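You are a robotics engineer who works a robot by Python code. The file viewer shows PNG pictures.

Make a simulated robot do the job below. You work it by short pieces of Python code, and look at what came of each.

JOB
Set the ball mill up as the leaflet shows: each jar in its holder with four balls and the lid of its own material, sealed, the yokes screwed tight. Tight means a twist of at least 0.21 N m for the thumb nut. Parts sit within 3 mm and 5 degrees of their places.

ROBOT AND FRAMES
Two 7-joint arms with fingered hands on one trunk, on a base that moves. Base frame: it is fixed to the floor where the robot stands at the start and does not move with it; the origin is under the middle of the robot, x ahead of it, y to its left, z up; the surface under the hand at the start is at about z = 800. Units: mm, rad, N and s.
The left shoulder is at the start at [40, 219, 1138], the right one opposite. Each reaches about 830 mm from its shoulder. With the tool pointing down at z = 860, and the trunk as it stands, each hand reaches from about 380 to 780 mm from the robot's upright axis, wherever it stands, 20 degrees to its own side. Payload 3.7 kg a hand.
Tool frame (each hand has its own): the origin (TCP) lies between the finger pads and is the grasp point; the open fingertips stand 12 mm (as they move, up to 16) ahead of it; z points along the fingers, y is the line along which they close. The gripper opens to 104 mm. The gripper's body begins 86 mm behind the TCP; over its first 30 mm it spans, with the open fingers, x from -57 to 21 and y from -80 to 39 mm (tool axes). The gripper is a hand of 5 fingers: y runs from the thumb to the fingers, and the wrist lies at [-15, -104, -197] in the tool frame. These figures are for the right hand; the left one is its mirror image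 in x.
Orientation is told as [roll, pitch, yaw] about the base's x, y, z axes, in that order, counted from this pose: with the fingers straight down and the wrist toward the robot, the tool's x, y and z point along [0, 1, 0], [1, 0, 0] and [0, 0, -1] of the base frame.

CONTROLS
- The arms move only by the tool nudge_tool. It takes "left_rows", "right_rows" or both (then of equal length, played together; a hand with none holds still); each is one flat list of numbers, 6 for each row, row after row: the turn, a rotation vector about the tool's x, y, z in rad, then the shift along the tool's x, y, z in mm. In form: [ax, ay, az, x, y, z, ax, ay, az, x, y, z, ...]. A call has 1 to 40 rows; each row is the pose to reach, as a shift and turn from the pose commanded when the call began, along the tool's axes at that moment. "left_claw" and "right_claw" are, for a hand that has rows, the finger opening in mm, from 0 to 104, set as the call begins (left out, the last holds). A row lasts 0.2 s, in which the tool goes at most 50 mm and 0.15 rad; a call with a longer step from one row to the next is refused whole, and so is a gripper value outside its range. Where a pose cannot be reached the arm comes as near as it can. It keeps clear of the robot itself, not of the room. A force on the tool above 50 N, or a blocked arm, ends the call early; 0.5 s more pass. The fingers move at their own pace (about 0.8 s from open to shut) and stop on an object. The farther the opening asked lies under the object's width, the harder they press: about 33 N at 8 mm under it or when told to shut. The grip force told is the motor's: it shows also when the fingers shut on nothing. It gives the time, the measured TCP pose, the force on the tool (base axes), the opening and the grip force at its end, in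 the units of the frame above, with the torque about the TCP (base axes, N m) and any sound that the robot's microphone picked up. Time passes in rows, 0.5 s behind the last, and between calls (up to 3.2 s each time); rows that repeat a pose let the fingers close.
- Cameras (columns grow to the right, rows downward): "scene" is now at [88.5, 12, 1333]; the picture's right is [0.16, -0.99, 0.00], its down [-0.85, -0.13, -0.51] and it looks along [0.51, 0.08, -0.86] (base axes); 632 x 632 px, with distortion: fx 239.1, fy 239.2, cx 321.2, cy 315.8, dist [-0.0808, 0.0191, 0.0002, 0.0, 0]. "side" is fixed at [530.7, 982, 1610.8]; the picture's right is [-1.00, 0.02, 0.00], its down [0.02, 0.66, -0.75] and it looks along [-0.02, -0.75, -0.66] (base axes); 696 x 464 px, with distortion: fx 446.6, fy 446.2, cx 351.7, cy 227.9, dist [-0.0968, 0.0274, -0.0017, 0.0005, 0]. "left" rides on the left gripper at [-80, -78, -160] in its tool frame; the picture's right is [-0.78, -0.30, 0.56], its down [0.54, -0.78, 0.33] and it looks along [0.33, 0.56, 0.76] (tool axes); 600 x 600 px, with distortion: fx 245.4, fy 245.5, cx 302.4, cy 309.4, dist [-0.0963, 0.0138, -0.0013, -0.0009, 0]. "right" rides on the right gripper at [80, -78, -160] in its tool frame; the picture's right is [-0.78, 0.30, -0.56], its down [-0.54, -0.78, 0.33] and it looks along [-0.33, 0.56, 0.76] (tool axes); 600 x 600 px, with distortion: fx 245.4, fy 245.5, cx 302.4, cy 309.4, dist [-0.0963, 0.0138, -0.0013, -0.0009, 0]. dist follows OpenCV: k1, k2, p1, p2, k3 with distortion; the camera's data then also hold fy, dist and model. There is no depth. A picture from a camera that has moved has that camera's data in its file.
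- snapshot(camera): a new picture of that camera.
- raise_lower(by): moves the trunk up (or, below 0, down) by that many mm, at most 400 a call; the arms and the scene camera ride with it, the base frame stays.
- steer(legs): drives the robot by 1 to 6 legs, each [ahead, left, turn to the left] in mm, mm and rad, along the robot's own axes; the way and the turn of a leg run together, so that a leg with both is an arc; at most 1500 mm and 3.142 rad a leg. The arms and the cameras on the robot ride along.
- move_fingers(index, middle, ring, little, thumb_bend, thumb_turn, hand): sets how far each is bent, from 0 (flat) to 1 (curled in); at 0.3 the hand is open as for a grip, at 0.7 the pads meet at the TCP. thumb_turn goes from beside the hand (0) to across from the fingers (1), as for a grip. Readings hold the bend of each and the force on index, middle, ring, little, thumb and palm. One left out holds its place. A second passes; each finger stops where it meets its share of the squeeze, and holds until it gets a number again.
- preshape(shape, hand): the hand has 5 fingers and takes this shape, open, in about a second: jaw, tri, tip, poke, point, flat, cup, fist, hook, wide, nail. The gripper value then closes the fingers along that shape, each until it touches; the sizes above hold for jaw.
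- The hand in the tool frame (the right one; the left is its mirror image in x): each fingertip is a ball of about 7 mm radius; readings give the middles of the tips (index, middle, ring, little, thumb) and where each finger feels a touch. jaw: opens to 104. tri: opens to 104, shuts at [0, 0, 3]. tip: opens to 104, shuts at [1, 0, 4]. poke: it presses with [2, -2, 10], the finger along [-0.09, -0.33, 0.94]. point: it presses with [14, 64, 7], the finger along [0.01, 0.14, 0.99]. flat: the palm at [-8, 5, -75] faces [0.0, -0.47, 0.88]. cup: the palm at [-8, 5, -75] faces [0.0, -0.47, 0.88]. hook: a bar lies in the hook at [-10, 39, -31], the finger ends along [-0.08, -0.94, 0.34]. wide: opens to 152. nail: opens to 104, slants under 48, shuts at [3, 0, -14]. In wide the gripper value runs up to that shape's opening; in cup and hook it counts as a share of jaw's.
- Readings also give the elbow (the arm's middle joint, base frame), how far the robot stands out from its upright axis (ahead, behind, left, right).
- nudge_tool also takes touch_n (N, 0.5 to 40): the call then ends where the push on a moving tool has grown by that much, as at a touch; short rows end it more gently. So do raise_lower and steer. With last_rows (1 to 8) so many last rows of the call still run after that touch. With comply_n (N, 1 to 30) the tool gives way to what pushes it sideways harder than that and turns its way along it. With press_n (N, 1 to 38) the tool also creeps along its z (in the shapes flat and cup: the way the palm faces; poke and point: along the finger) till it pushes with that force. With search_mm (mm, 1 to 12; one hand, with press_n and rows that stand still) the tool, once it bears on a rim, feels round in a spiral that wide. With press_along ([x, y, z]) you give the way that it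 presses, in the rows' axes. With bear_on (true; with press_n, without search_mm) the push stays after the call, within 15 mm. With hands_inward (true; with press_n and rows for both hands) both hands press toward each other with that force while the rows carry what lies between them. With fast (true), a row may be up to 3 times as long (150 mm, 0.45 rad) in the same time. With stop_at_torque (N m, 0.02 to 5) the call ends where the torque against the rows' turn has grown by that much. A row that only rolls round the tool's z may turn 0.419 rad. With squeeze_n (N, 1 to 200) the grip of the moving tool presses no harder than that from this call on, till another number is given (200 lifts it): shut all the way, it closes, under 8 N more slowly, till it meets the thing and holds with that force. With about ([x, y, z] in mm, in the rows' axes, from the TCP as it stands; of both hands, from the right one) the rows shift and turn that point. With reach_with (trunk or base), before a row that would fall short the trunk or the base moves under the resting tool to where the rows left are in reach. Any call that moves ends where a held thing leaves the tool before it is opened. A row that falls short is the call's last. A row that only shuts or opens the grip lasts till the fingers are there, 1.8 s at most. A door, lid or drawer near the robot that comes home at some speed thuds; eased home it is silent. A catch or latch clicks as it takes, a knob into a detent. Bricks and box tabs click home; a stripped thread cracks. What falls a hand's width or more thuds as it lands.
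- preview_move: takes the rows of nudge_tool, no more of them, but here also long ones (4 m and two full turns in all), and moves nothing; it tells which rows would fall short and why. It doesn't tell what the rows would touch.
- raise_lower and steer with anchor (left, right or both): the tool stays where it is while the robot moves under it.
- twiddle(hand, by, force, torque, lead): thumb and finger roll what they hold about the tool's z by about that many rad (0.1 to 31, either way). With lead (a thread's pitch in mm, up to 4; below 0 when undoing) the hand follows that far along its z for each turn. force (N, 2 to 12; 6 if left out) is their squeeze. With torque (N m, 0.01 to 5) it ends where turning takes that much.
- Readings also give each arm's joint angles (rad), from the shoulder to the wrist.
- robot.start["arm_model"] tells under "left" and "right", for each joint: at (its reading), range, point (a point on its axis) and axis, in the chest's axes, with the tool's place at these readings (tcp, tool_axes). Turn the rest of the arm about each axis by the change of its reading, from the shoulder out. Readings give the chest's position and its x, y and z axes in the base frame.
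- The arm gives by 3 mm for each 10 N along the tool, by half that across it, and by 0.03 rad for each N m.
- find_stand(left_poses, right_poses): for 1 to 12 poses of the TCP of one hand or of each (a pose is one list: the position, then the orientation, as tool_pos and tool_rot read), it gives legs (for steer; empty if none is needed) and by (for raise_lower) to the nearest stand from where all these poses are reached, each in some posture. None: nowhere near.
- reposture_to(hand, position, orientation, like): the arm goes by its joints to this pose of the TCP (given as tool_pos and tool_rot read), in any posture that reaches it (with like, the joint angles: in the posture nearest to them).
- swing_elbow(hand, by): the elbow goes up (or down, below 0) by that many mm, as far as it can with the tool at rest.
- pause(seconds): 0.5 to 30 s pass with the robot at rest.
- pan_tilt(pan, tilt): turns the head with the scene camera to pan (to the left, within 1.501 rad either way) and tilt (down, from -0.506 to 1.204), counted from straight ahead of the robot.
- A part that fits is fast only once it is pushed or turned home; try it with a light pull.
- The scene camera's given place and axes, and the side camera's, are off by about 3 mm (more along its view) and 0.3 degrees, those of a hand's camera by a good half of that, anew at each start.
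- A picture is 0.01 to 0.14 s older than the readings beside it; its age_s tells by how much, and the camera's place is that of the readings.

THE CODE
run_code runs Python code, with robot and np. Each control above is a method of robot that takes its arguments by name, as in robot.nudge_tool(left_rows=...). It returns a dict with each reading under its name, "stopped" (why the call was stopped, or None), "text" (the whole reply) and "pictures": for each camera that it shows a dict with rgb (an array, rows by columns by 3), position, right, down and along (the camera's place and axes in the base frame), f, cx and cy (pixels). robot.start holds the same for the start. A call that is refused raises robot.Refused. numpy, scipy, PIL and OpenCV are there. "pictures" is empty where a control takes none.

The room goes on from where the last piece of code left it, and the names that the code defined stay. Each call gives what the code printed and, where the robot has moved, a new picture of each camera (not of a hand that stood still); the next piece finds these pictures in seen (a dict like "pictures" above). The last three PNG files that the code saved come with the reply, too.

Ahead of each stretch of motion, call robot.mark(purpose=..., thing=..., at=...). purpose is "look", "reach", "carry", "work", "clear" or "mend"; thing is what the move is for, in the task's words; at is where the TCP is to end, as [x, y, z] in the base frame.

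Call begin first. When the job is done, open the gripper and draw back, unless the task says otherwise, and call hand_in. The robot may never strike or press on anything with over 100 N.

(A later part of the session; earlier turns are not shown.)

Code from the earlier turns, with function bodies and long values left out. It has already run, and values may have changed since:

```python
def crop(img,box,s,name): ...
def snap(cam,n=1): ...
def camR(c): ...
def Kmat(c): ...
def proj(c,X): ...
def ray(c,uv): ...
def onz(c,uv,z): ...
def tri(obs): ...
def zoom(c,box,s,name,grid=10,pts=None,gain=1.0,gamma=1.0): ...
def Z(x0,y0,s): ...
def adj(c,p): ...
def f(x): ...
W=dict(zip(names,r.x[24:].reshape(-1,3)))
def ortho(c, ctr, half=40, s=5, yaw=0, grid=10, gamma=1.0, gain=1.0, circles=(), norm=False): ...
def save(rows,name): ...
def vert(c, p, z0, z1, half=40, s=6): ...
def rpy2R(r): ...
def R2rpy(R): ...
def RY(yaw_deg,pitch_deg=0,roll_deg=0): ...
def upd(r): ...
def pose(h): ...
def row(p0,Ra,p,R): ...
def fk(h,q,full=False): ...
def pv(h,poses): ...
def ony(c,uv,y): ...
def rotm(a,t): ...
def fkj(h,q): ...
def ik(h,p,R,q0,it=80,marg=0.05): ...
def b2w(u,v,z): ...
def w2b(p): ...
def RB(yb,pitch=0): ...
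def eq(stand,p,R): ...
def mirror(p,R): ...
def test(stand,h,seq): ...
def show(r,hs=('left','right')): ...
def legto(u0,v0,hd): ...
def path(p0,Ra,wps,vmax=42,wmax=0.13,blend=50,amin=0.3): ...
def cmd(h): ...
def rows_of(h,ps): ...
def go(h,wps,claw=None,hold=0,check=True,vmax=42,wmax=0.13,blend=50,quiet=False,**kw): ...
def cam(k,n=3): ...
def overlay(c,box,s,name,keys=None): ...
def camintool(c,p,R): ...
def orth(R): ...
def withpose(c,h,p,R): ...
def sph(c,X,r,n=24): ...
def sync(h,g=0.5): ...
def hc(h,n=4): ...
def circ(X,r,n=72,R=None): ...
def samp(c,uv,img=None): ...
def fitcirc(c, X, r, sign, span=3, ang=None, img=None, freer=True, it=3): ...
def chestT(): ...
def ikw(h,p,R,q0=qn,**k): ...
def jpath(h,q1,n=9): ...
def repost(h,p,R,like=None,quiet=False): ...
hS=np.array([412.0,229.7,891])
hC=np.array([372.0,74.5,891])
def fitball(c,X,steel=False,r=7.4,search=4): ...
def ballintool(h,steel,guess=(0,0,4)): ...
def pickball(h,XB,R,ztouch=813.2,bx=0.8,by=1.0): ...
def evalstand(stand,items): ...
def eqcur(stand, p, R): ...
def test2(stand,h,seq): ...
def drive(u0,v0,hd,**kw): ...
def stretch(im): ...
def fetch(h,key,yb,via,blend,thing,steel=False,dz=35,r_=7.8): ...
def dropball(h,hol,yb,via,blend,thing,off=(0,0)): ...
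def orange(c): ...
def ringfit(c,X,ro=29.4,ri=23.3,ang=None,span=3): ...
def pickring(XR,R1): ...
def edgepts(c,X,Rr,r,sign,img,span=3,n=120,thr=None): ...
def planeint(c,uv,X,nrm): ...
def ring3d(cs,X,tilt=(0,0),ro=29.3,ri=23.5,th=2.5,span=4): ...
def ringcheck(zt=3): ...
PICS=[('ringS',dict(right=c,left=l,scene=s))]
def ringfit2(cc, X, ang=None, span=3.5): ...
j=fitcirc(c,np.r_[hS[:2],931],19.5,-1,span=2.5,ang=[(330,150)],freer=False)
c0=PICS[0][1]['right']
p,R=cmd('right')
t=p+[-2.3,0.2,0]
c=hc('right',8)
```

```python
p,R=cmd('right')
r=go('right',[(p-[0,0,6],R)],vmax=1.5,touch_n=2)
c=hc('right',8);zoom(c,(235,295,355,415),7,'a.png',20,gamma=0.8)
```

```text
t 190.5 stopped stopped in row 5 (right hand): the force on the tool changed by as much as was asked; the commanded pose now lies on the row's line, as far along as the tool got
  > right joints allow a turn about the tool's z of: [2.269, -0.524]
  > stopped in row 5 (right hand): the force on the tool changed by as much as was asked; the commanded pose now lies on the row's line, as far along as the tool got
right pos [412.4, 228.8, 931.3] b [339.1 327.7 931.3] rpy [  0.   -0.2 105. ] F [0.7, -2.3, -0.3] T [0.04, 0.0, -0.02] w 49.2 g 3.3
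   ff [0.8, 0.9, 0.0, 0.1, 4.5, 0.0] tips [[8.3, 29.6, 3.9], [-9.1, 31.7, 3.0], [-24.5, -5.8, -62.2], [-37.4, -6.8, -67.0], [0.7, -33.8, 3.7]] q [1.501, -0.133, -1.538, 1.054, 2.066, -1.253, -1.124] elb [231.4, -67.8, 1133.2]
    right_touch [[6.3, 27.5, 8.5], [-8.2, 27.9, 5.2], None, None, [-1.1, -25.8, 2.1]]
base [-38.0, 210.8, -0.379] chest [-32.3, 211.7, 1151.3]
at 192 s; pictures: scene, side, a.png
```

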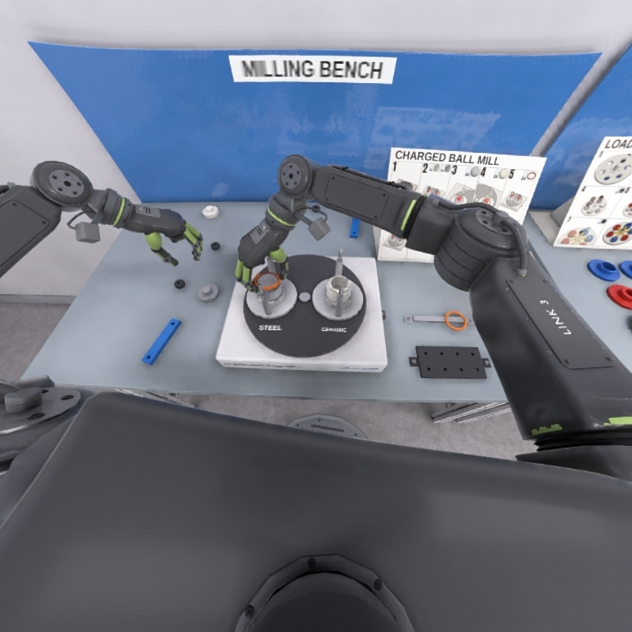

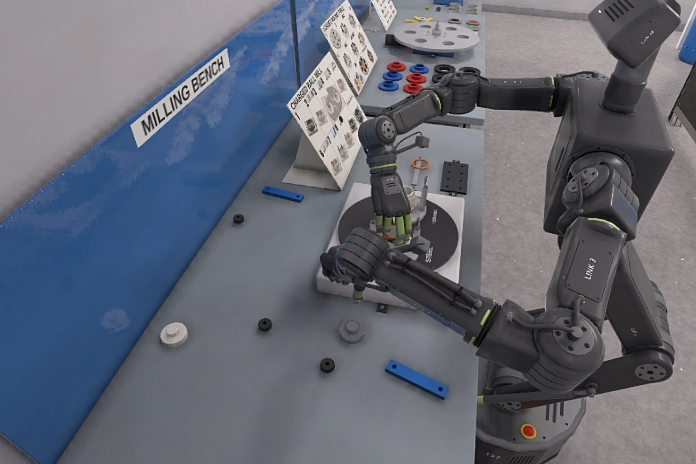

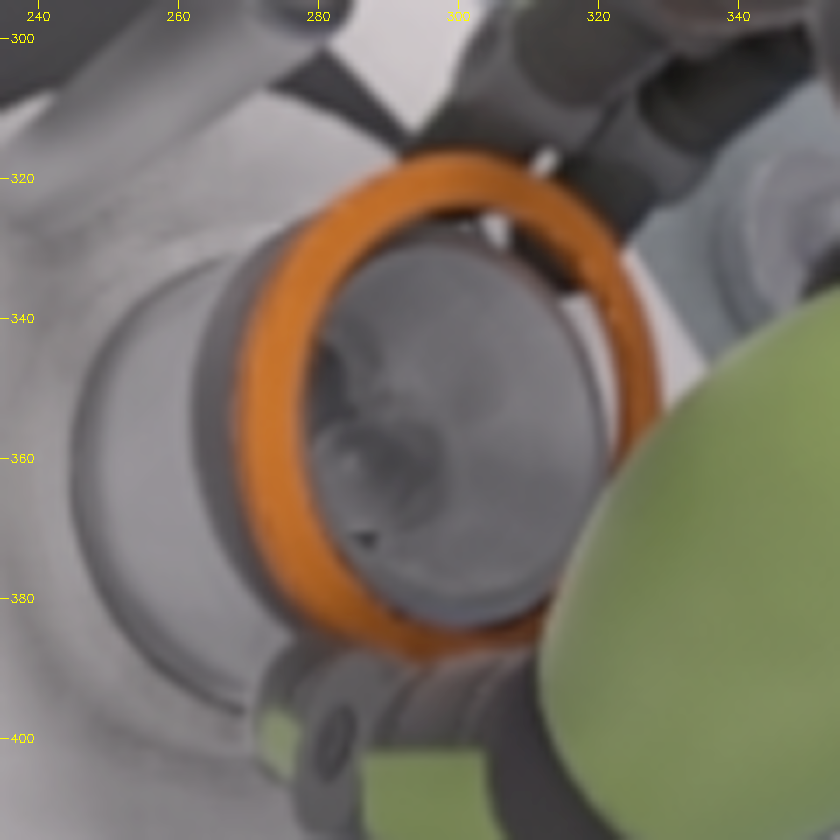

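```python
sync('right');p,R=cmd('right')
r=go('right',[(p+[0,0,0.5],R)],claw=70,hold=2)
c=hc('right',8);l=hc('left',8);u=proj(l,np.r_[hS[:2],925])[0]
save([zoom(c,(235,295,355,415),7,None,20,gamma=0.8),zoom(l,(u[0]-45,u[1]-45,u[0]+45,u[1]+45),7,None,10,gamma=0.8)],'a.png')
```

```text
t 193.3 stopped None
  > right joints allow a turn about the tool's z of: [2.269, -0.349]
right pos [410.5, 230.1, 931.9] b [337.  328.5 931.9] rpy [-1.00e-01 -2.00e-01  1.05e+02] F [0.1, 0.2, 0.9] T [-0.02, -0.01, -0.01] w 71.1 g 0.1
   ff [0.1, 0.1, 0.0, 0.1, 0.0, 0.0] tips [[7.8, 41.3, 3.8], [-9.0, 41.9, 3.9], [-24.8, -8.5, -54.4], [-36.6, -8.4, -61.9], [0.0, -43.9, 2.8]] q [1.503, -0.133, -1.538, 1.054, 2.066, -1.253, -1.124] elb [231.4, -67.8, 1133.2]
    right_mean force [0.04, -0.44, 0.24]
base [-38.0, 210.8, -0.378] chest [-32.4, 212.3, 1151.3]
at 193 s; pictures: scene, right, side, a.png
```

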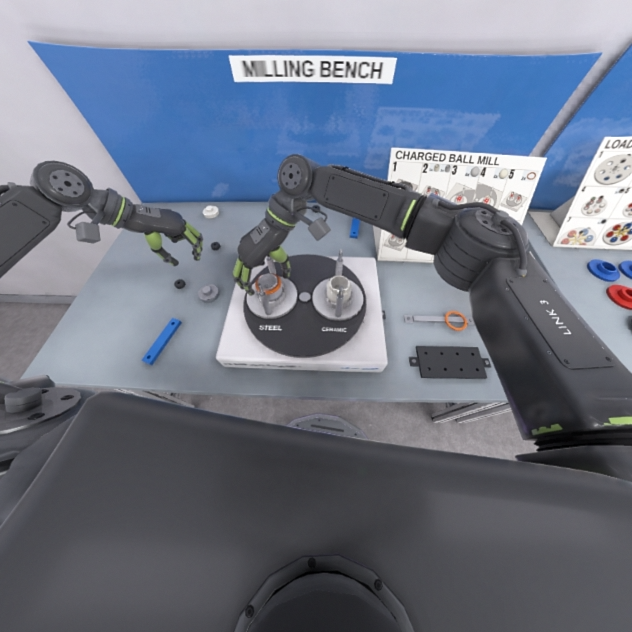

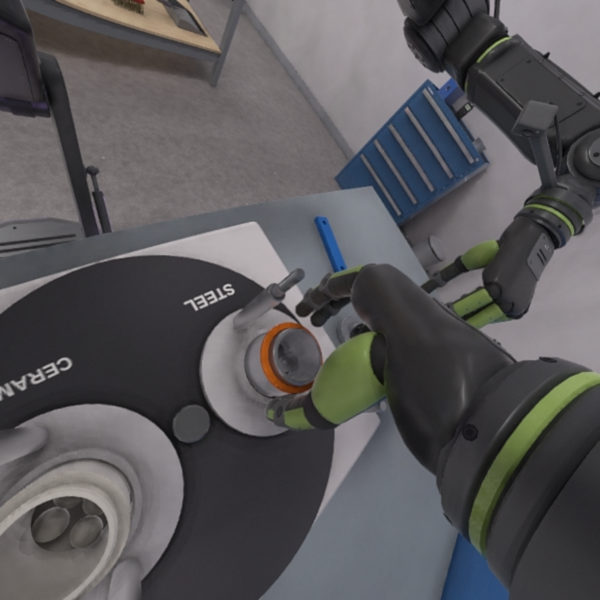

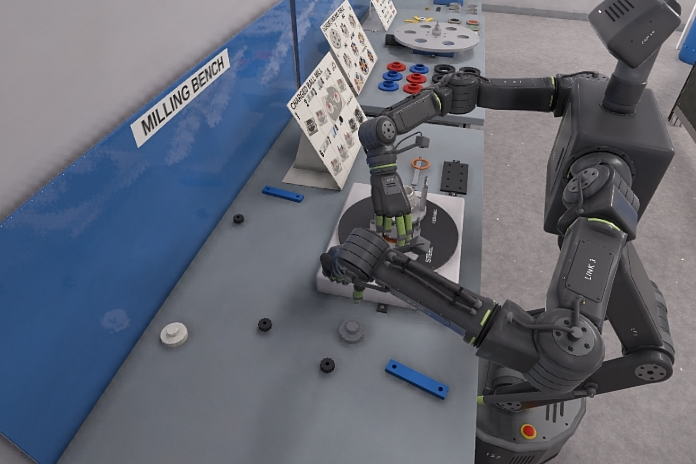

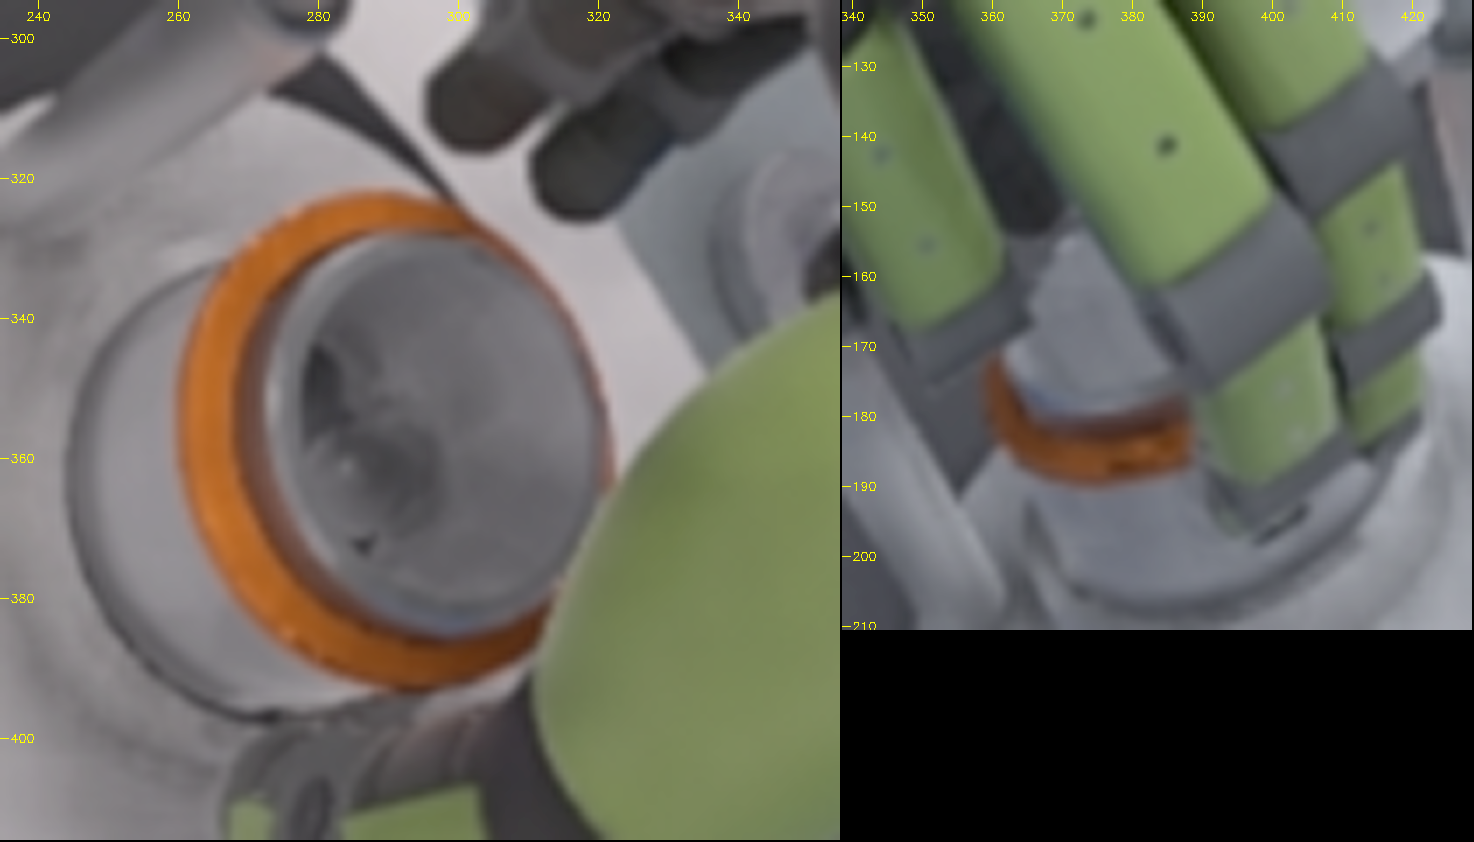

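```python
x,e,n=ring3d([c],np.r_[hS[:2],925],ro=29.0,ri=23.7);print(x[:3].round(1),np.degrees(x[3:]).round(1),e,n)
print('outer only',fitcirc(c,np.r_[hS[:2],924],29.3,-1,span=3,img=orange(c),ang=[(100,300)]))
p,R=cmd('right');X=W['r2']
robot.mark(purpose='reach',thing='seal',at=[float(X[0]),float(X[1]),815.])
R1=RB(0)
r=go('right',[(np.r_[p[:2],1020],R),(b2w(335,20,1018),RB(60)),(np.r_[X[:2],900],R1),(np.r_[X[:2],830],R1)],blend=[25,70,30])
sync('right',0.6);c=hc('right',8);p,R=cmd('right')
x,e,n=ring3d([c],np.r_[X[:2],810],ro=29.0,ri=23.7);print(p,x[:3].round(1),np.degrees(x[3:]).round(1),e,n)
zoom(c,(235,295,355,415),6,'a.png',20,gamma=0.8)
```

```text
[412.1 229.6 927.8] [ 7.4 -5.6] 0.11382805240963378 151
outer only (array([412.27878775, 229.72099719, 924.        ]), np.float64(29.329236228480447), np.float64(0.16385831150443764), np.int64(51))
t 198.3 stopped None
  > right joints allow a turn about the tool's z of: [2.269, -0.349]
right pos [273.0, -230.5, 831.7] b [ 323.4 -152.   831.7] rpy [  0.2   0.1 -14.9] F [0.4, 0.5, 0.5] T [0.02, -0.02, -0.01] w 71.1 g 0.1
   ff [0.0, 0.1, 0.1, 0.0, 0.0, 0.0] tips [[7.8, 41.3, 3.8], [-9.0, 41.9, 3.9], [-24.8, -8.5, -54.4], [-36.6, -8.4, -61.9], [0.0, -43.9, 2.8]] q [1.438, 1.264, -1.855, 2.068, 0.745, -0.81, 1.047] elb [-88.1, -326.2, 1134.6]
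base [-38.0, 210.8, -0.379] chest [-33.0, 210.2, 1151.6]
sync [-2.1  0.1  1.6] [0.12 0.04 0.09]
[ 273.57915866 -231.08775162  830.98078441] [ 275.  -231.1  808.9] [0.1 0.6] 0.10406373028108185 240
at 198 s; pictures: scene, right, side, a.png
```

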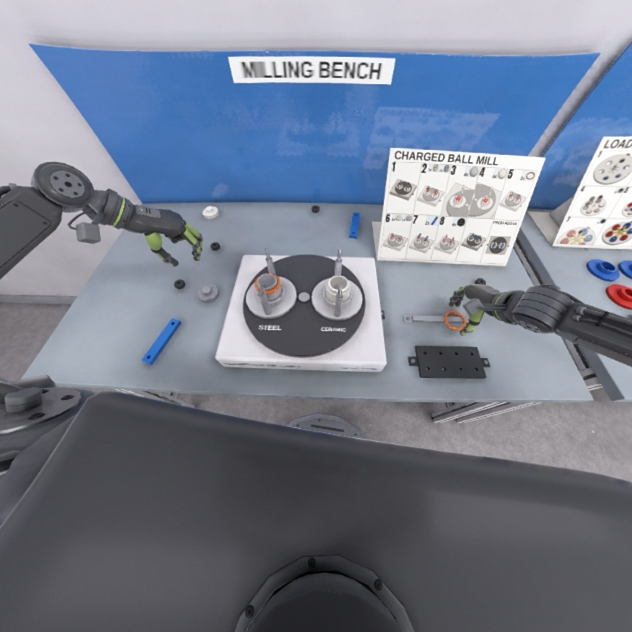

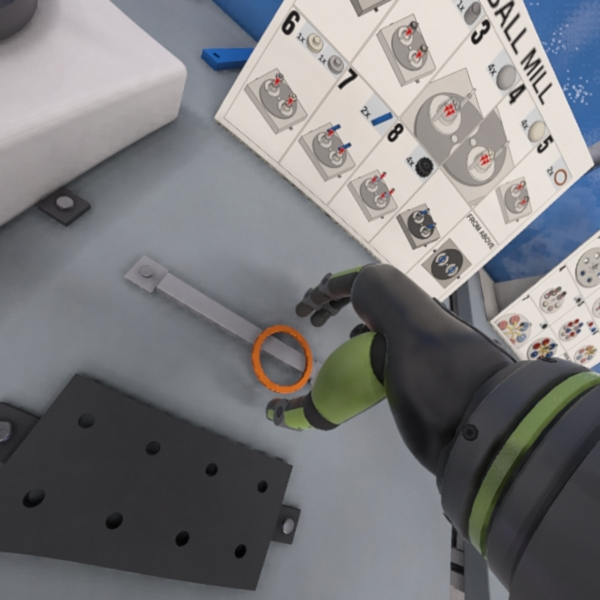

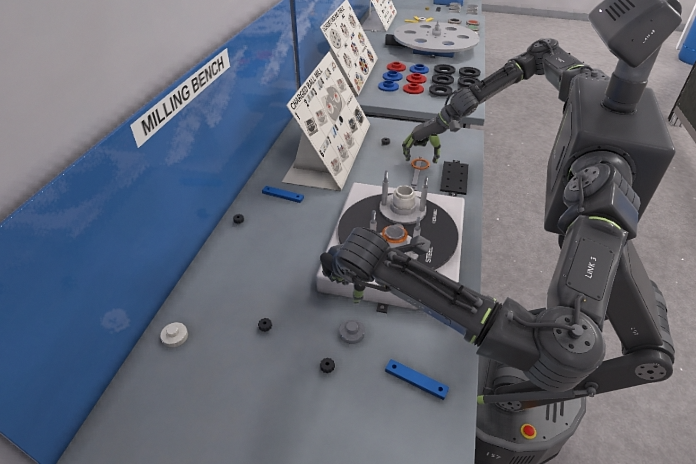

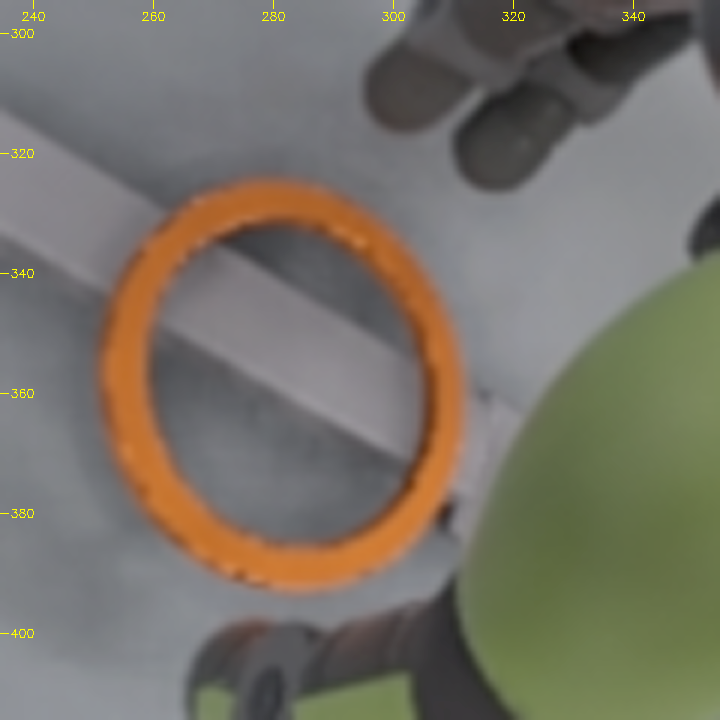

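```python
t=x[:3]-R1@np.array([-2.0,-0.1,5.0])
r=go('right',[(t,R1)],vmax=10,hold=1)
xr=ringcheck(5)
l=hc('left',8);u=proj(l,np.r_[hS[:2],925])[0]
save([zoom(l,(u[0]-45,u[1]-45,u[0]+45,u[1]+45),9,None,10,gamma=0.8)],'b.png')
```

```text
t 199.3 stopped None
  > right joints allow a turn about the tool's z of: [2.269, -0.349]
right pos [275.3, -228.7, 814.8] b [ 325.1 -149.7  814.8] rpy [  0.2  -0.1 -14.9] F [0.0, -0.8, 0.4] T [0.03, -0.06, 0.05] w 71.1 g 0.0
   ff [0.0, 0.0, 0.1, 0.1, 0.1, 0.0] tips [[7.8, 41.3, 3.8], [-9.0, 41.9, 3.9], [-24.8, -8.5, -54.4], [-36.6, -8.4, -61.9], [0.0, -43.9, 2.8]] q [1.391, 1.236, -1.859, 2.037, 0.688, -0.784, 1.089] elb [-77.3, -324.4, 1123.6]
base [-38.0, 210.8, -0.379] chest [-33.1, 210.2, 1151.6]
ring: tool y,x,z [-0.8 -1.5  3.6] tilt [0.1 0.5] 0.09 210
at 199 s; pictures: scene, right, side, a.png, b.png
```

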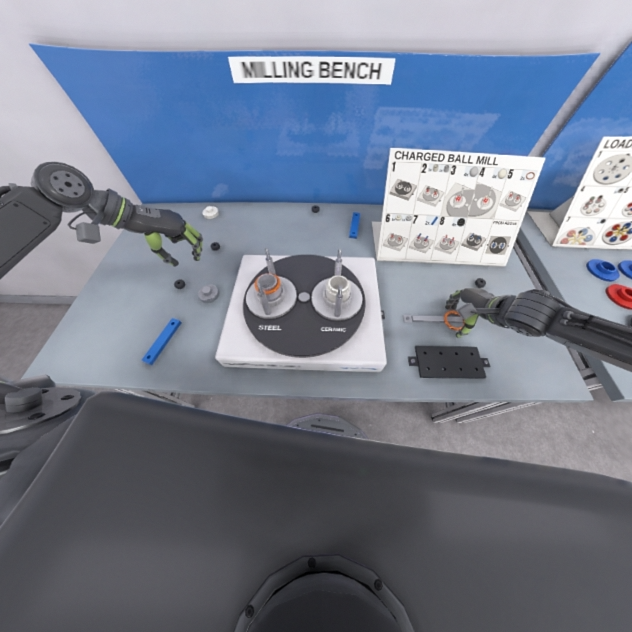

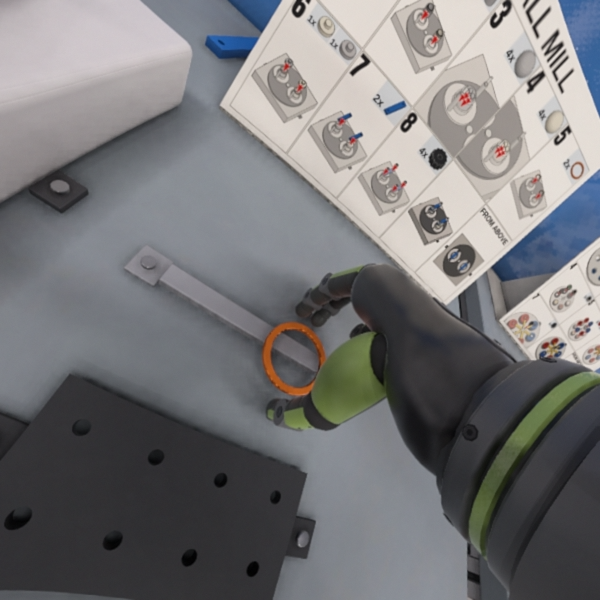

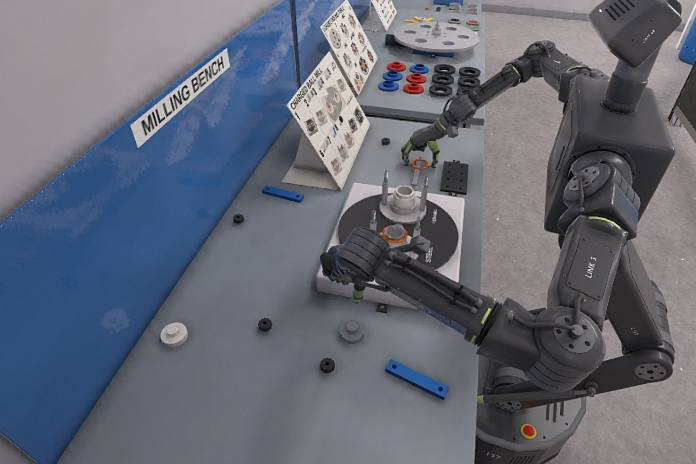

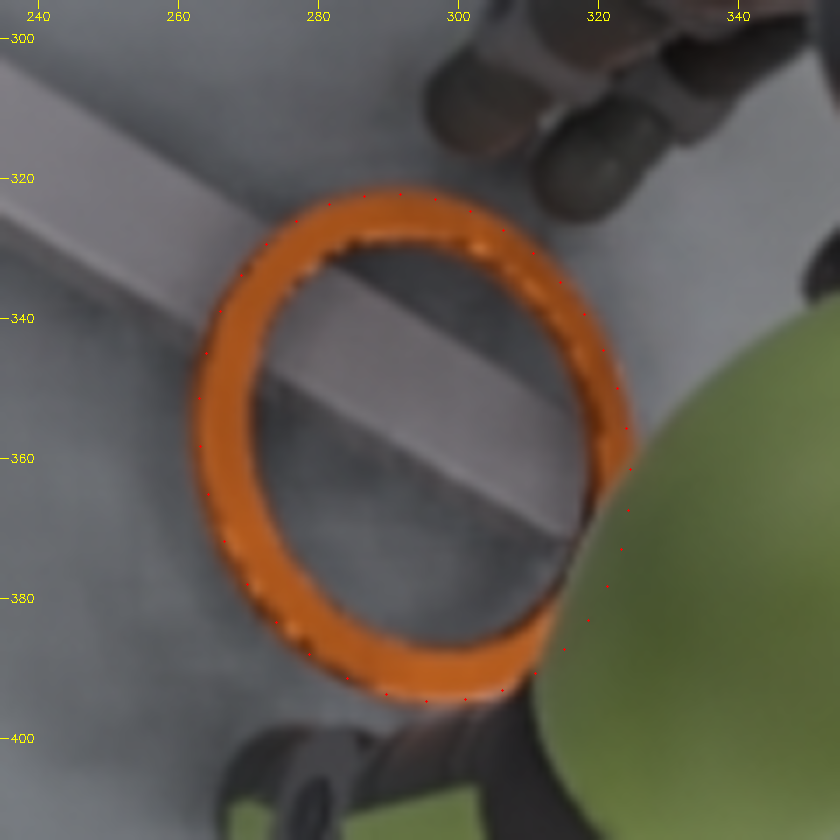

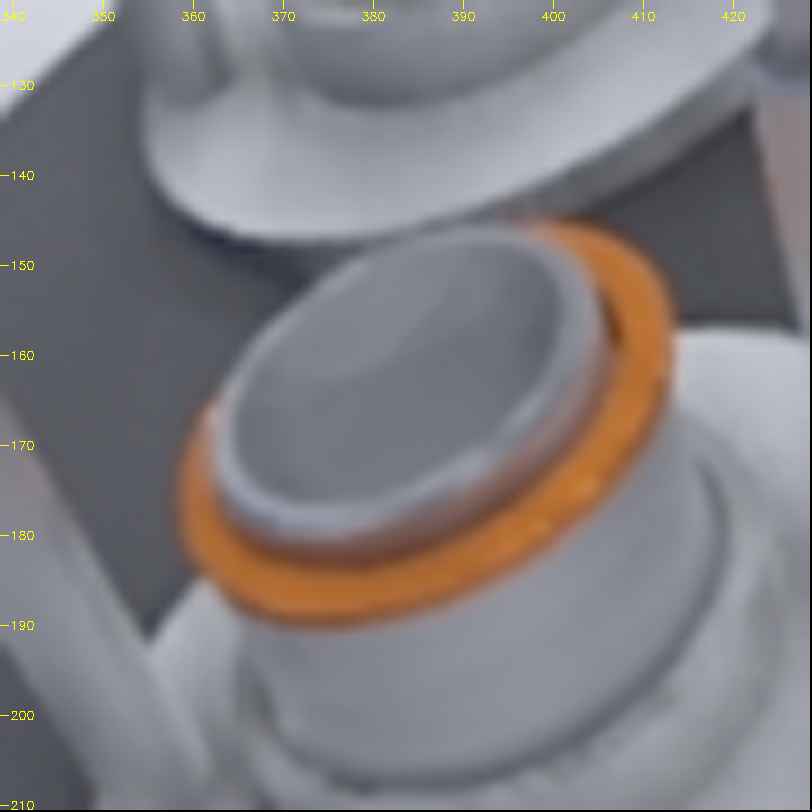

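```python
p,R=cmd('right');t=p+[0,0,1.0]
r=go('right',[(t,R)],claw=49,hold=5,squeeze_n=4)
xr=ringcheck(5)
assert r['right_finger forces'][4]>2 and abs(np.degrees(xr[3:])).max()<4
robot.mark(purpose='carry',thing='seal',at=[372,74.5,932])
r=go('right',[(t+[0,0,10],R)],hold=2,vmax=6)
xr=ringcheck(5)
```

```text
t 200.6 stopped None
  > right joints allow a turn about the tool's z of: [2.269, -0.349]
right pos [276.7, -229.5, 814.8] b [ 326.7 -150.1  814.8] rpy [  0.2  -0.1 -14.9] F [0.5, 0.0, -0.9] T [0.01, 0.0, 0.04] w 52.3 g 4.0
   ff [1.5, 2.2, 0.0, 0.0, 3.6, 0.1] tips [[9.0, 31.8, 4.1], [-9.1, 33.5, 4.3], [-24.4, -7.7, -60.9], [-36.0, -6.9, -67.0], [-0.3, -35.2, 3.8]] q [1.393, 1.237, -1.857, 2.039, 0.689, -0.785, 1.089] elb [-77.3, -324.4, 1123.6]
    right_mean force [0.06, -0.1, -0.16]
    right_touch [[7.0, 26.6, 4.1], [-7.7, 26.9, 4.2], None, None, [-0.7, -29.4, 2.9]]
base [-38.0, 210.8, -0.379] chest [-33.1, 210.2, 1151.6]
ring: tool y,x,z [ 0.2 -2.1  3.6] tilt [ 2.2 -0.2] 0.13 206
t 201.9 stopped None
  > right joints allow a turn about the tool's z of: [2.269, -0.349]
right pos [276.0, -229.3, 825.8] b [ 325.9 -150.1  825.8] rpy [  0.2  -0.1 -14.9] F [0.3, -0.7, 0.1] T [0.01, 0.0, 0.01] w 52.3 g 3.9
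   ff [1.4, 2.2, 0.0, 0.0, 3.7, 0.0] tips [[9.0, 31.8, 4.1], [-9.1, 33.5, 4.3], [-25.1, -6.2, -62.1], [-37.0, -5.7, -68.7], [-0.3, -35.2, 3.8]] q [1.412, 1.25, -1.847, 2.054, 0.721, -0.803, 1.065] elb [-83.3, -322.9, 1127.8]
    right_mean force [-0.03, -0.21, 0.39]
    right_touch [[7.3, 27.1, 4.0], [-8.2, 26.3, 3.9], None, None, [-0.4, -29.3, 2.5]]
base [-38.0, 210.8, -0.379] chest [-33.1, 210.2, 1151.6]
ring: tool y,x,z [ 0.1 -2.1  3.8] tilt [ 2.6 -0.5] 0.12 204
at 202 s; pictures: scene, right, side, a.png
```

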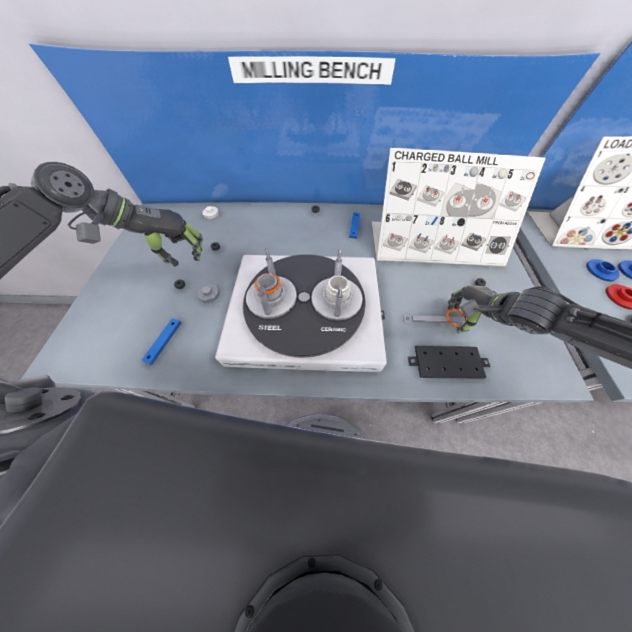

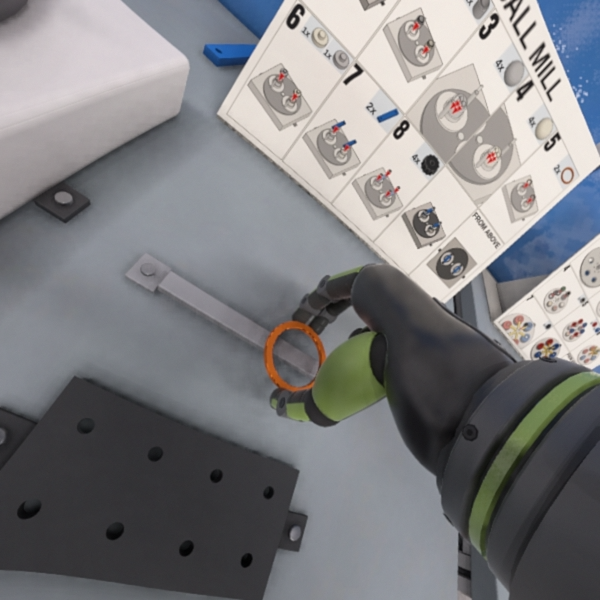

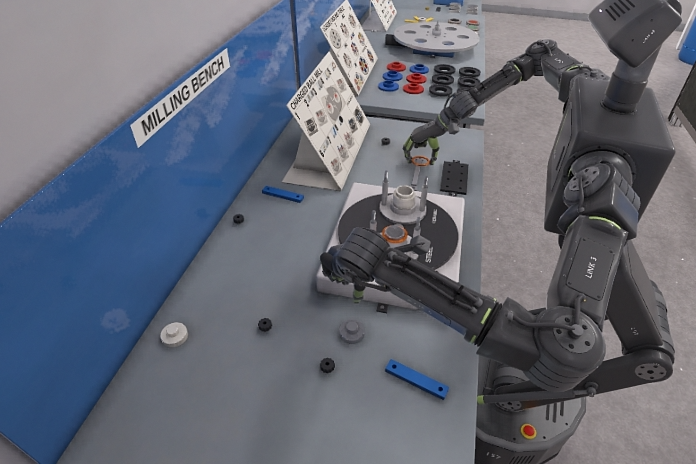

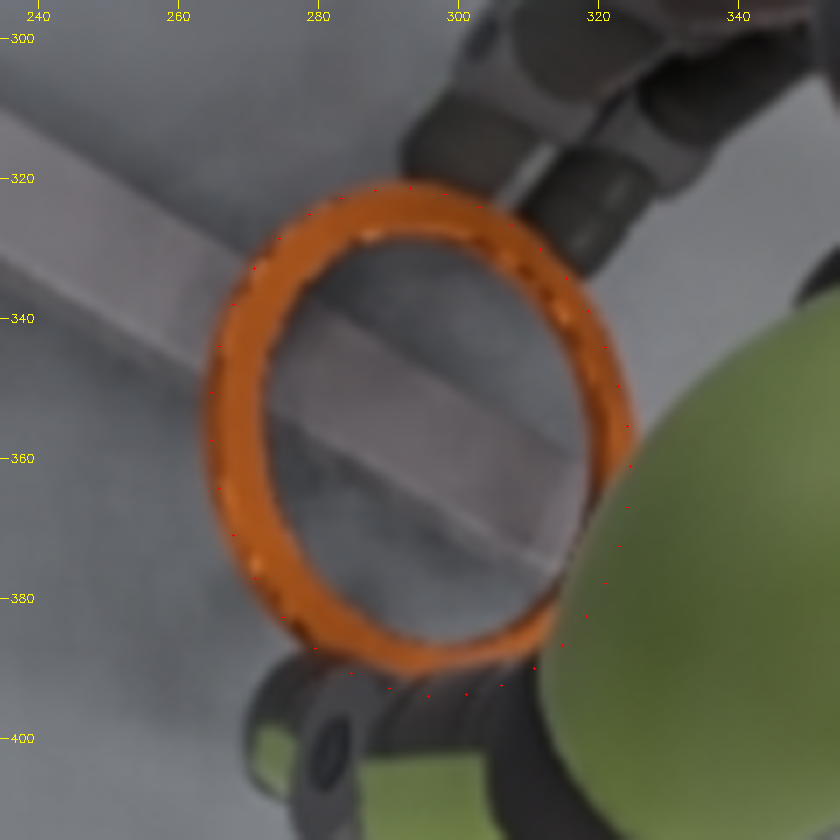

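```python
p,R=cmd('right');R2=RB(120);t=hC-R2@np.array([-1.3,-0.7,0])
r=go('right',[(p+[0,0,100],RB(15)),(b2w(335,30,1020),RB(85)),(np.r_[t[:2],1020],R2),(np.r_[t[:2],940],R2)],blend=[40,60,22],vmax=36,hold=2)
xr=ringcheck(4)
sync('right',0.6);c=hc('right',10);s=cam('scene',10);print(cmd('right')[0])
PICS.append(('ringC',dict(right=c,scene=s)))
save([ortho(cc,np.r_[hC[:2],931],36,8,circles=(19.3,22.5),gamma=1) for cc in (c,s)],'b.png')
```

```text
t 206.8 stopped None
  > right joints allow a turn about the tool's z of: [3.84, -1.92]
right pos [371.2, 75.7, 939.1] b [339.  169.2 939.1] rpy [ -0.2   0.2 105. ] F [0.4, 0.6, -0.2] T [0.01, 0.0, 0.01] w 51.4 g 4.3
   ff [1.4, 2.3, 0.0, 0.1, 3.8, 0.1] tips [[9.0, 31.8, 4.1], [-9.3, 31.8, 3.8], [-25.1, -6.2, -62.1], [-37.0, -5.7, -68.7], [1.1, -35.0, 2.9]] q [1.562, 0.321, -1.593, 1.417, 2.162, -1.279, -1.218] elb [174.6, -198.4, 1144.9]
    right_mean force [0.42, -0.12, -0.07]
    right_touch [[7.4, 27.5, 4.0], [-8.4, 27.0, 4.1], None, None, [0.0, -28.6, 3.0]]
base [-38.0, 210.8, -0.378] chest [-32.2, 211.8, 1149.5]
ring: tool y,x,z [ 0.4 -2.1  3.9] tilt [ 3.2 -0.7] 0.11 188
sync [ 0.4  1.7 -1.5] [-0.09 -0.22  0.03]
[370.80967779  75.84065723 939.11875221]
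at 207 s; pictures: scene, right, side, a.png, b.png
```

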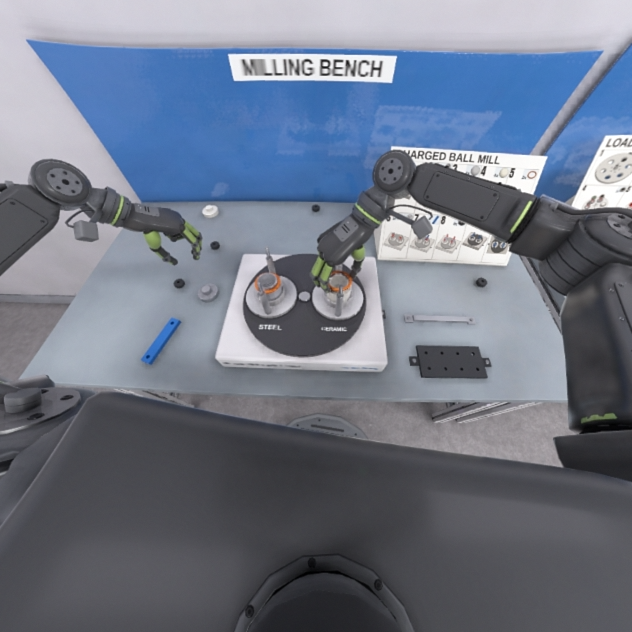

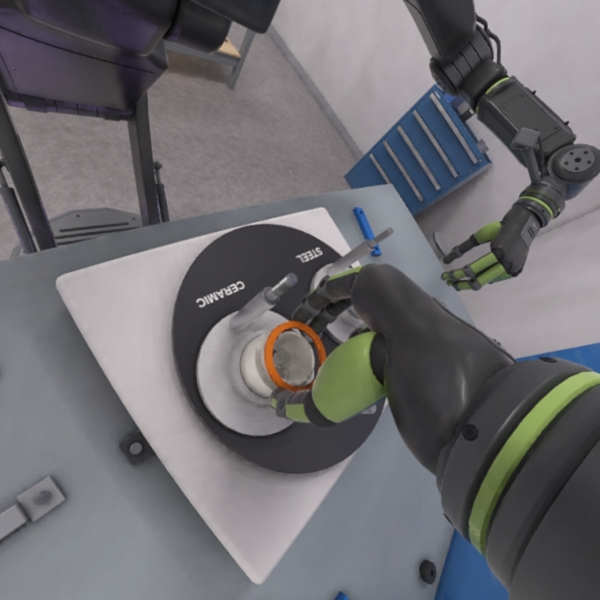

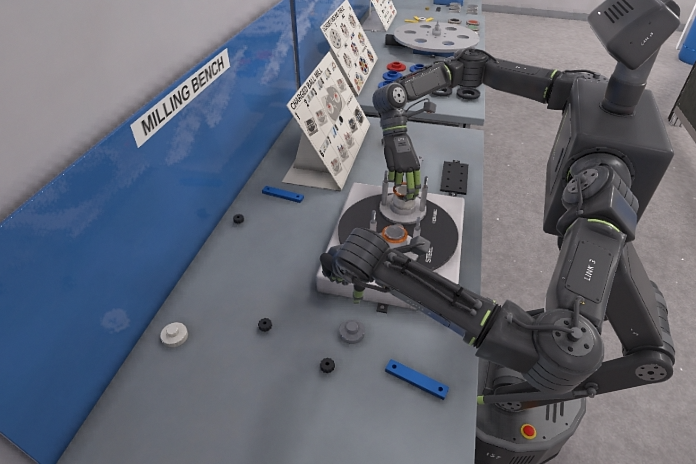

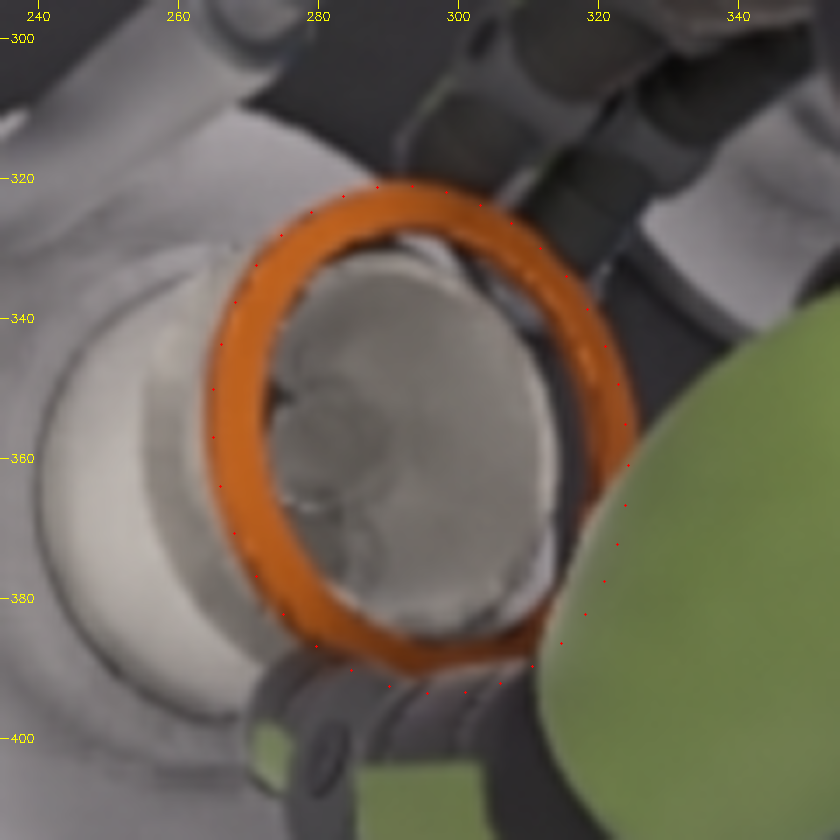

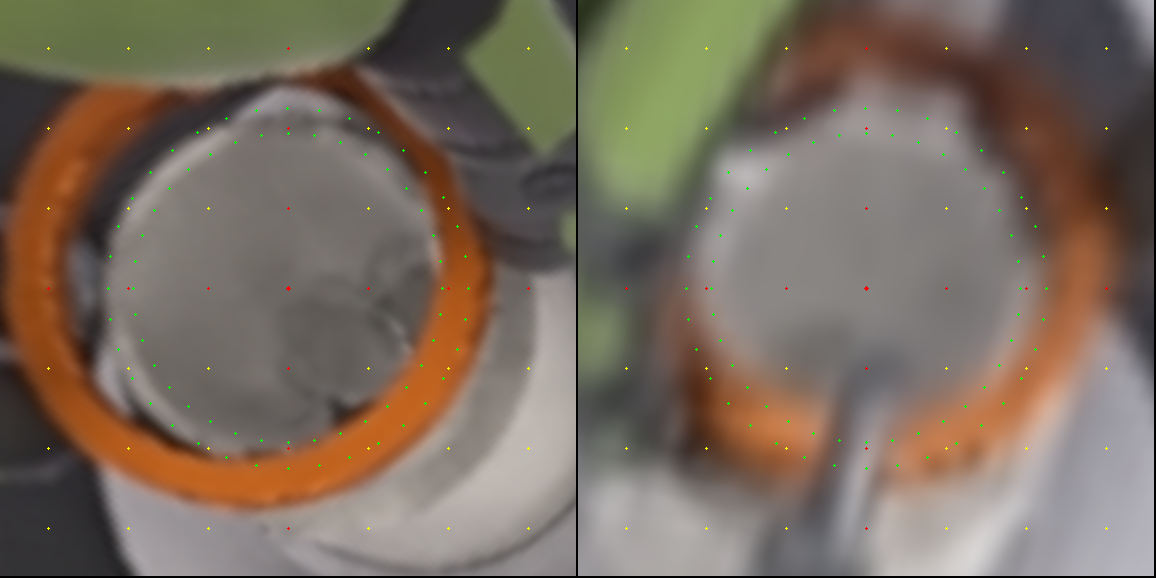

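```python
p,R=cmd('right')
for nm,cc,hh in (('C',c,hC),('S',PICS[0][1]['right'],hS)):
    print(nm)
    print(' inner',fitcirc(cc,np.r_[hh[:2],931],19.5,1 if nm=='C' else -1,span=2.5,ang=[(10,165)]))
    print(' outer',fitcirc(cc,np.r_[hh[:2],930.5],22.3,0,span=1.6,ang=[(330,165)]))
    print(' shoulder',fitcirc(cc,np.r_[hh[:2],922.5],27.8,1,span=2.5,ang=[(195,285)],freer=False))
    print(' plate',fitcirc(cc,np.r_[hh[:2],878],61.1,-1,span=4,ang=[(190,310)],freer=False))
    print(' holder gap',fitcirc(cc,np.r_[hh[:2],891],28.5,1,span=2,ang=[(190,300)],freer=False))
print('ring',ringfit2(c,np.r_[hC[:2],p[2]-3.5],[(20,270)]))
print('scene ring',ringfit2(s,np.r_[hC[:2],p[2]-3.5],[(200,20)]),'plate',fitcirc(s,np.r_[hC[:2],878],61.1,-1,span=4,ang=[(90,300)],freer=False))
```

```text
C
 inner (array([371.29692432,  75.70329938, 931.        ]), np.float64(19.303325300088073), np.float64(0.10201296706328833), np.int64(31))
 outer (array([371.68545368,  75.99917075, 930.5       ]), np.float64(21.874045241787915), np.float64(0.2577336111872146), np.int64(48))
 shoulder (array([370.53045554,  74.5059848 , 922.5       ]), 27.8, np.float64(0.016948777865785303), np.int64(19))
 plate (array([370.08395595,  73.62469366, 878.        ]), 61.1, np.float64(0.26409014657740215), np.int64(30))
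 holder gap (array([370.9799293 ,  73.40804686, 891.        ]), 28.5, np.float64(0.188876225037113), np.int64(28))
S
 inner (array([412.36708607, 230.33429067, 931.        ]), np.float64(19.8770529337473), np.float64(0.11368097690209211), np.int64(39))
 outer (array([411.52914922, 229.23478408, 930.5       ]), np.float64(23.912998274712592), np.float64(0.25540587275564874), np.int64(46))
 shoulder (array([412.07416696, 229.85016464, 922.5       ]), 27.8, np.float64(0.09077394597602151), np.int64(22))
 plate (array([411.9755583 , 228.91260495, 878.        ]), 61.1, np.float64(0.22880456607253663), np.int64(30))
 holder gap (array([412.30723296, 228.25246998, 891.        ]), 28.5, np.float64(0.20771892328649777), np.int64(28))
ring (array([372.92487172,  76.81927988, 935.61875221]), np.float64(0.16013096457266585), 60, np.float64(-0.0916908204439082))
scene ring (array([372.49163671,  75.823204  , 935.61875221]), np.float64(0.41621884767205763), 44, np.float64(-0.21390572597763935)) plate (array([369.54667344,  74.0418852 , 878.        ]), 61.1, np.float64(0.5940603978612771), np.int64(53))
at 207 s; pictures: none, as the robot has not moved
```

```python
def ringoff():
    c=hc('right',8);p,R=cmd('right')
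    j=fitcirc(c,np.r_[hC[:2]+[-0.7,1.2],931],19.3,1,span=2,ang=[(10,165)],freer=False)
    q=ringfit2(c,np.r_[j[0][:2],p[2]-3.5],[(20,270)])
    print('rim',j[0].round(1),round(j[2],2),'ring',q[0].round(1),'d',(q[0]-j[0])[:2].round(2));return (q[0]-j[0])[:2]
t=p+[-1.5,-0.9,-1.5]
r=go('right',[(t,R)],vmax=2,hold=1,quiet=True)
d=ringoff()
assert np.linalg.norm(d)<1.5
t2=t+np.r_[-d,0]
r=go('right',[(t2-[0,0,1],R),(t2-[0,0,6],R)],vmax=2,blend=0.5,touch_n=2)
xr=ringcheck(4)
```

```text
rim [370.7  75.6 931. ] 0.11 ring [371.5  75.4 934.1] d [ 0.8  -0.13]
t 209.3 stopped None
  > right joints allow a turn about the tool's z of: [3.84, -1.92]
right pos [368.8, 75.1, 932.1] b [336.8 168.  932.1] rpy [ -0.2   0.2 105. ] F [0.5, 1.9, 0.6] T [-0.01, 0.0, 0.0] w 51.9 g 4.1
   ff [1.4, 2.8, 0.1, 0.0, 3.5, 0.0] tips [[9.0, 31.8, 4.1], [-7.3, 32.8, 4.4], [-25.1, -6.2, -62.1], [-37.0, -5.7, -68.7], [-0.6, -35.9, 3.2]] q [1.55, 0.33, -1.595, 1.429, 2.152, -1.271, -1.222] elb [171.1, -197.5, 1141.0]
    right_touch [[7.3, 26.3, 4.2], [-7.0, 27.8, 3.7], None, None, [-0.9, -30.3, 3.2]]
base [-38.0, 210.8, -0.378] chest [-32.0, 211.8, 1149.5]
ring: tool y,x,z [ 0.1 -2.3  2.9] tilt [-2.9 -2.9] 0.15 181
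at 209 s; pictures: scene, right, side, a.png
```

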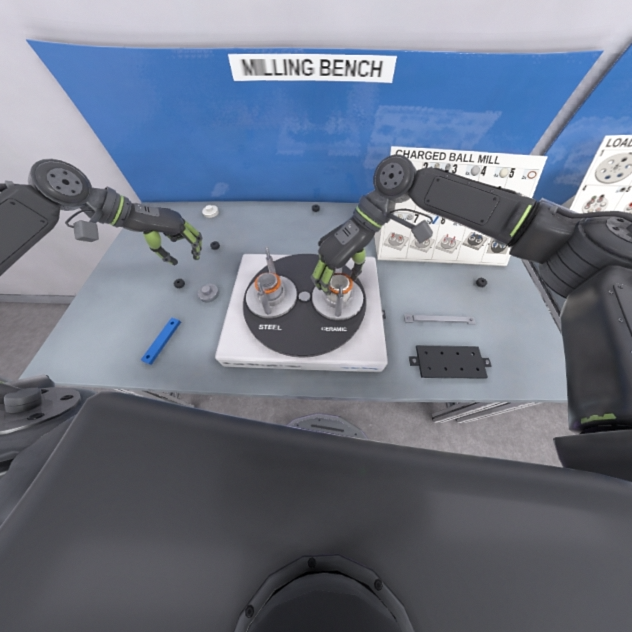

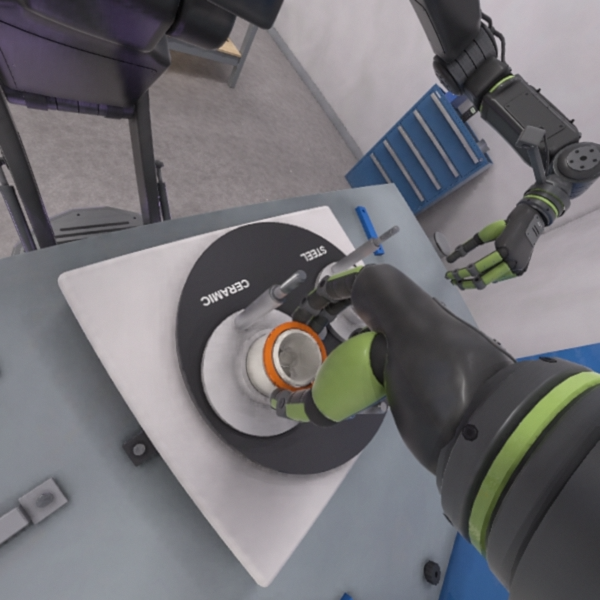

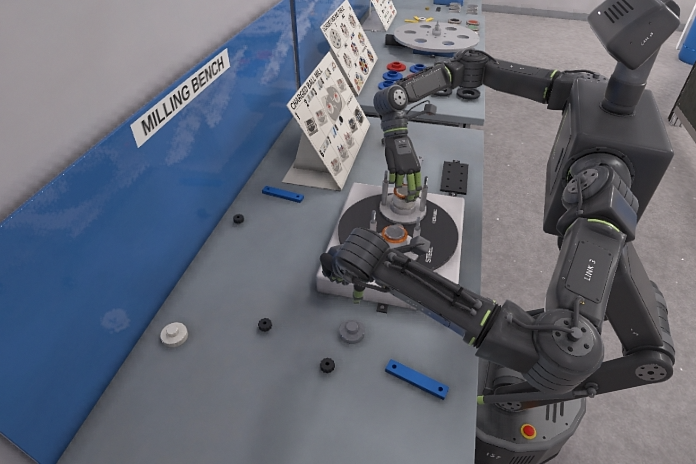

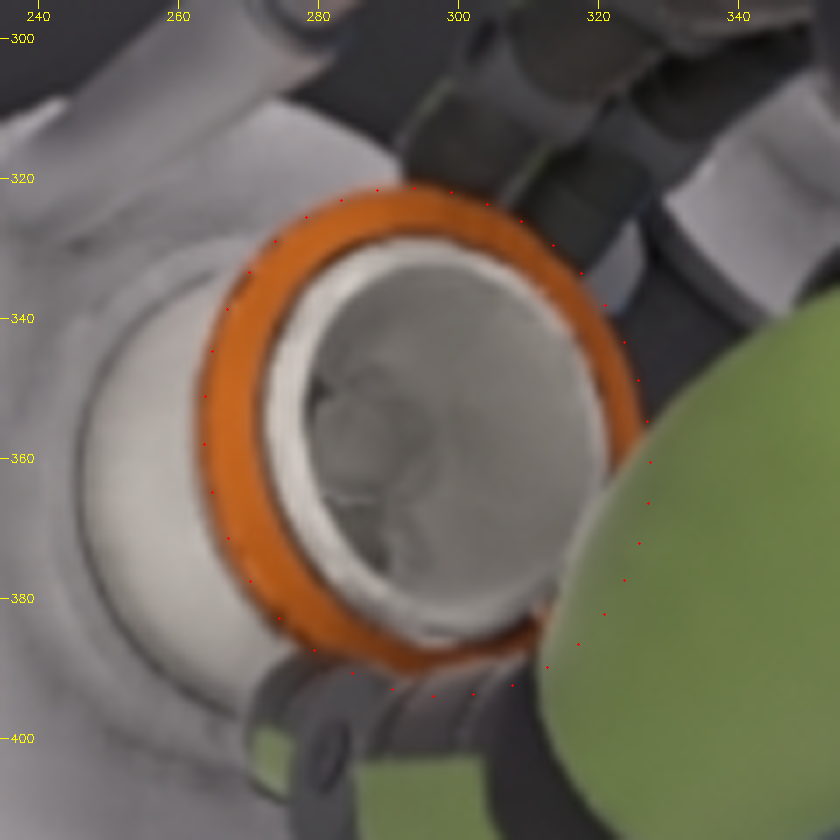

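```python
p,R=cmd('right')
robot.mark(purpose='clear',thing='seal',at=[float(v) for v in b2w(400,-60,1030)])
r=go('right',[(p-[0,0,1],R)],claw=70,hold=2,quiet=True)
c=hc('right',8);zoom(c,(235,295,355,415),7,'a.png',20,gamma=0.9)
print('outer',fitcirc(c,np.r_[hC[:2],924],29.3,-1,span=3,img=orange(c),ang=[(100,300)]))
print('rim',fitcirc(c,np.r_[hC[:2],931],19.3,1,span=2.5,ang=[(30,330)]))
```

```text
outer (array([370.60360447,  75.23903083, 924.        ]), np.float64(29.261072386503702), np.float64(0.2064506673902251), np.int64(51))
rim (array([370.79948735,  76.2204794 , 931.        ]), np.float64(19.365184113513504), np.float64(0.10190812627814871), np.int64(68))
at 210 s; pictures: scene, right, side, a.png
```

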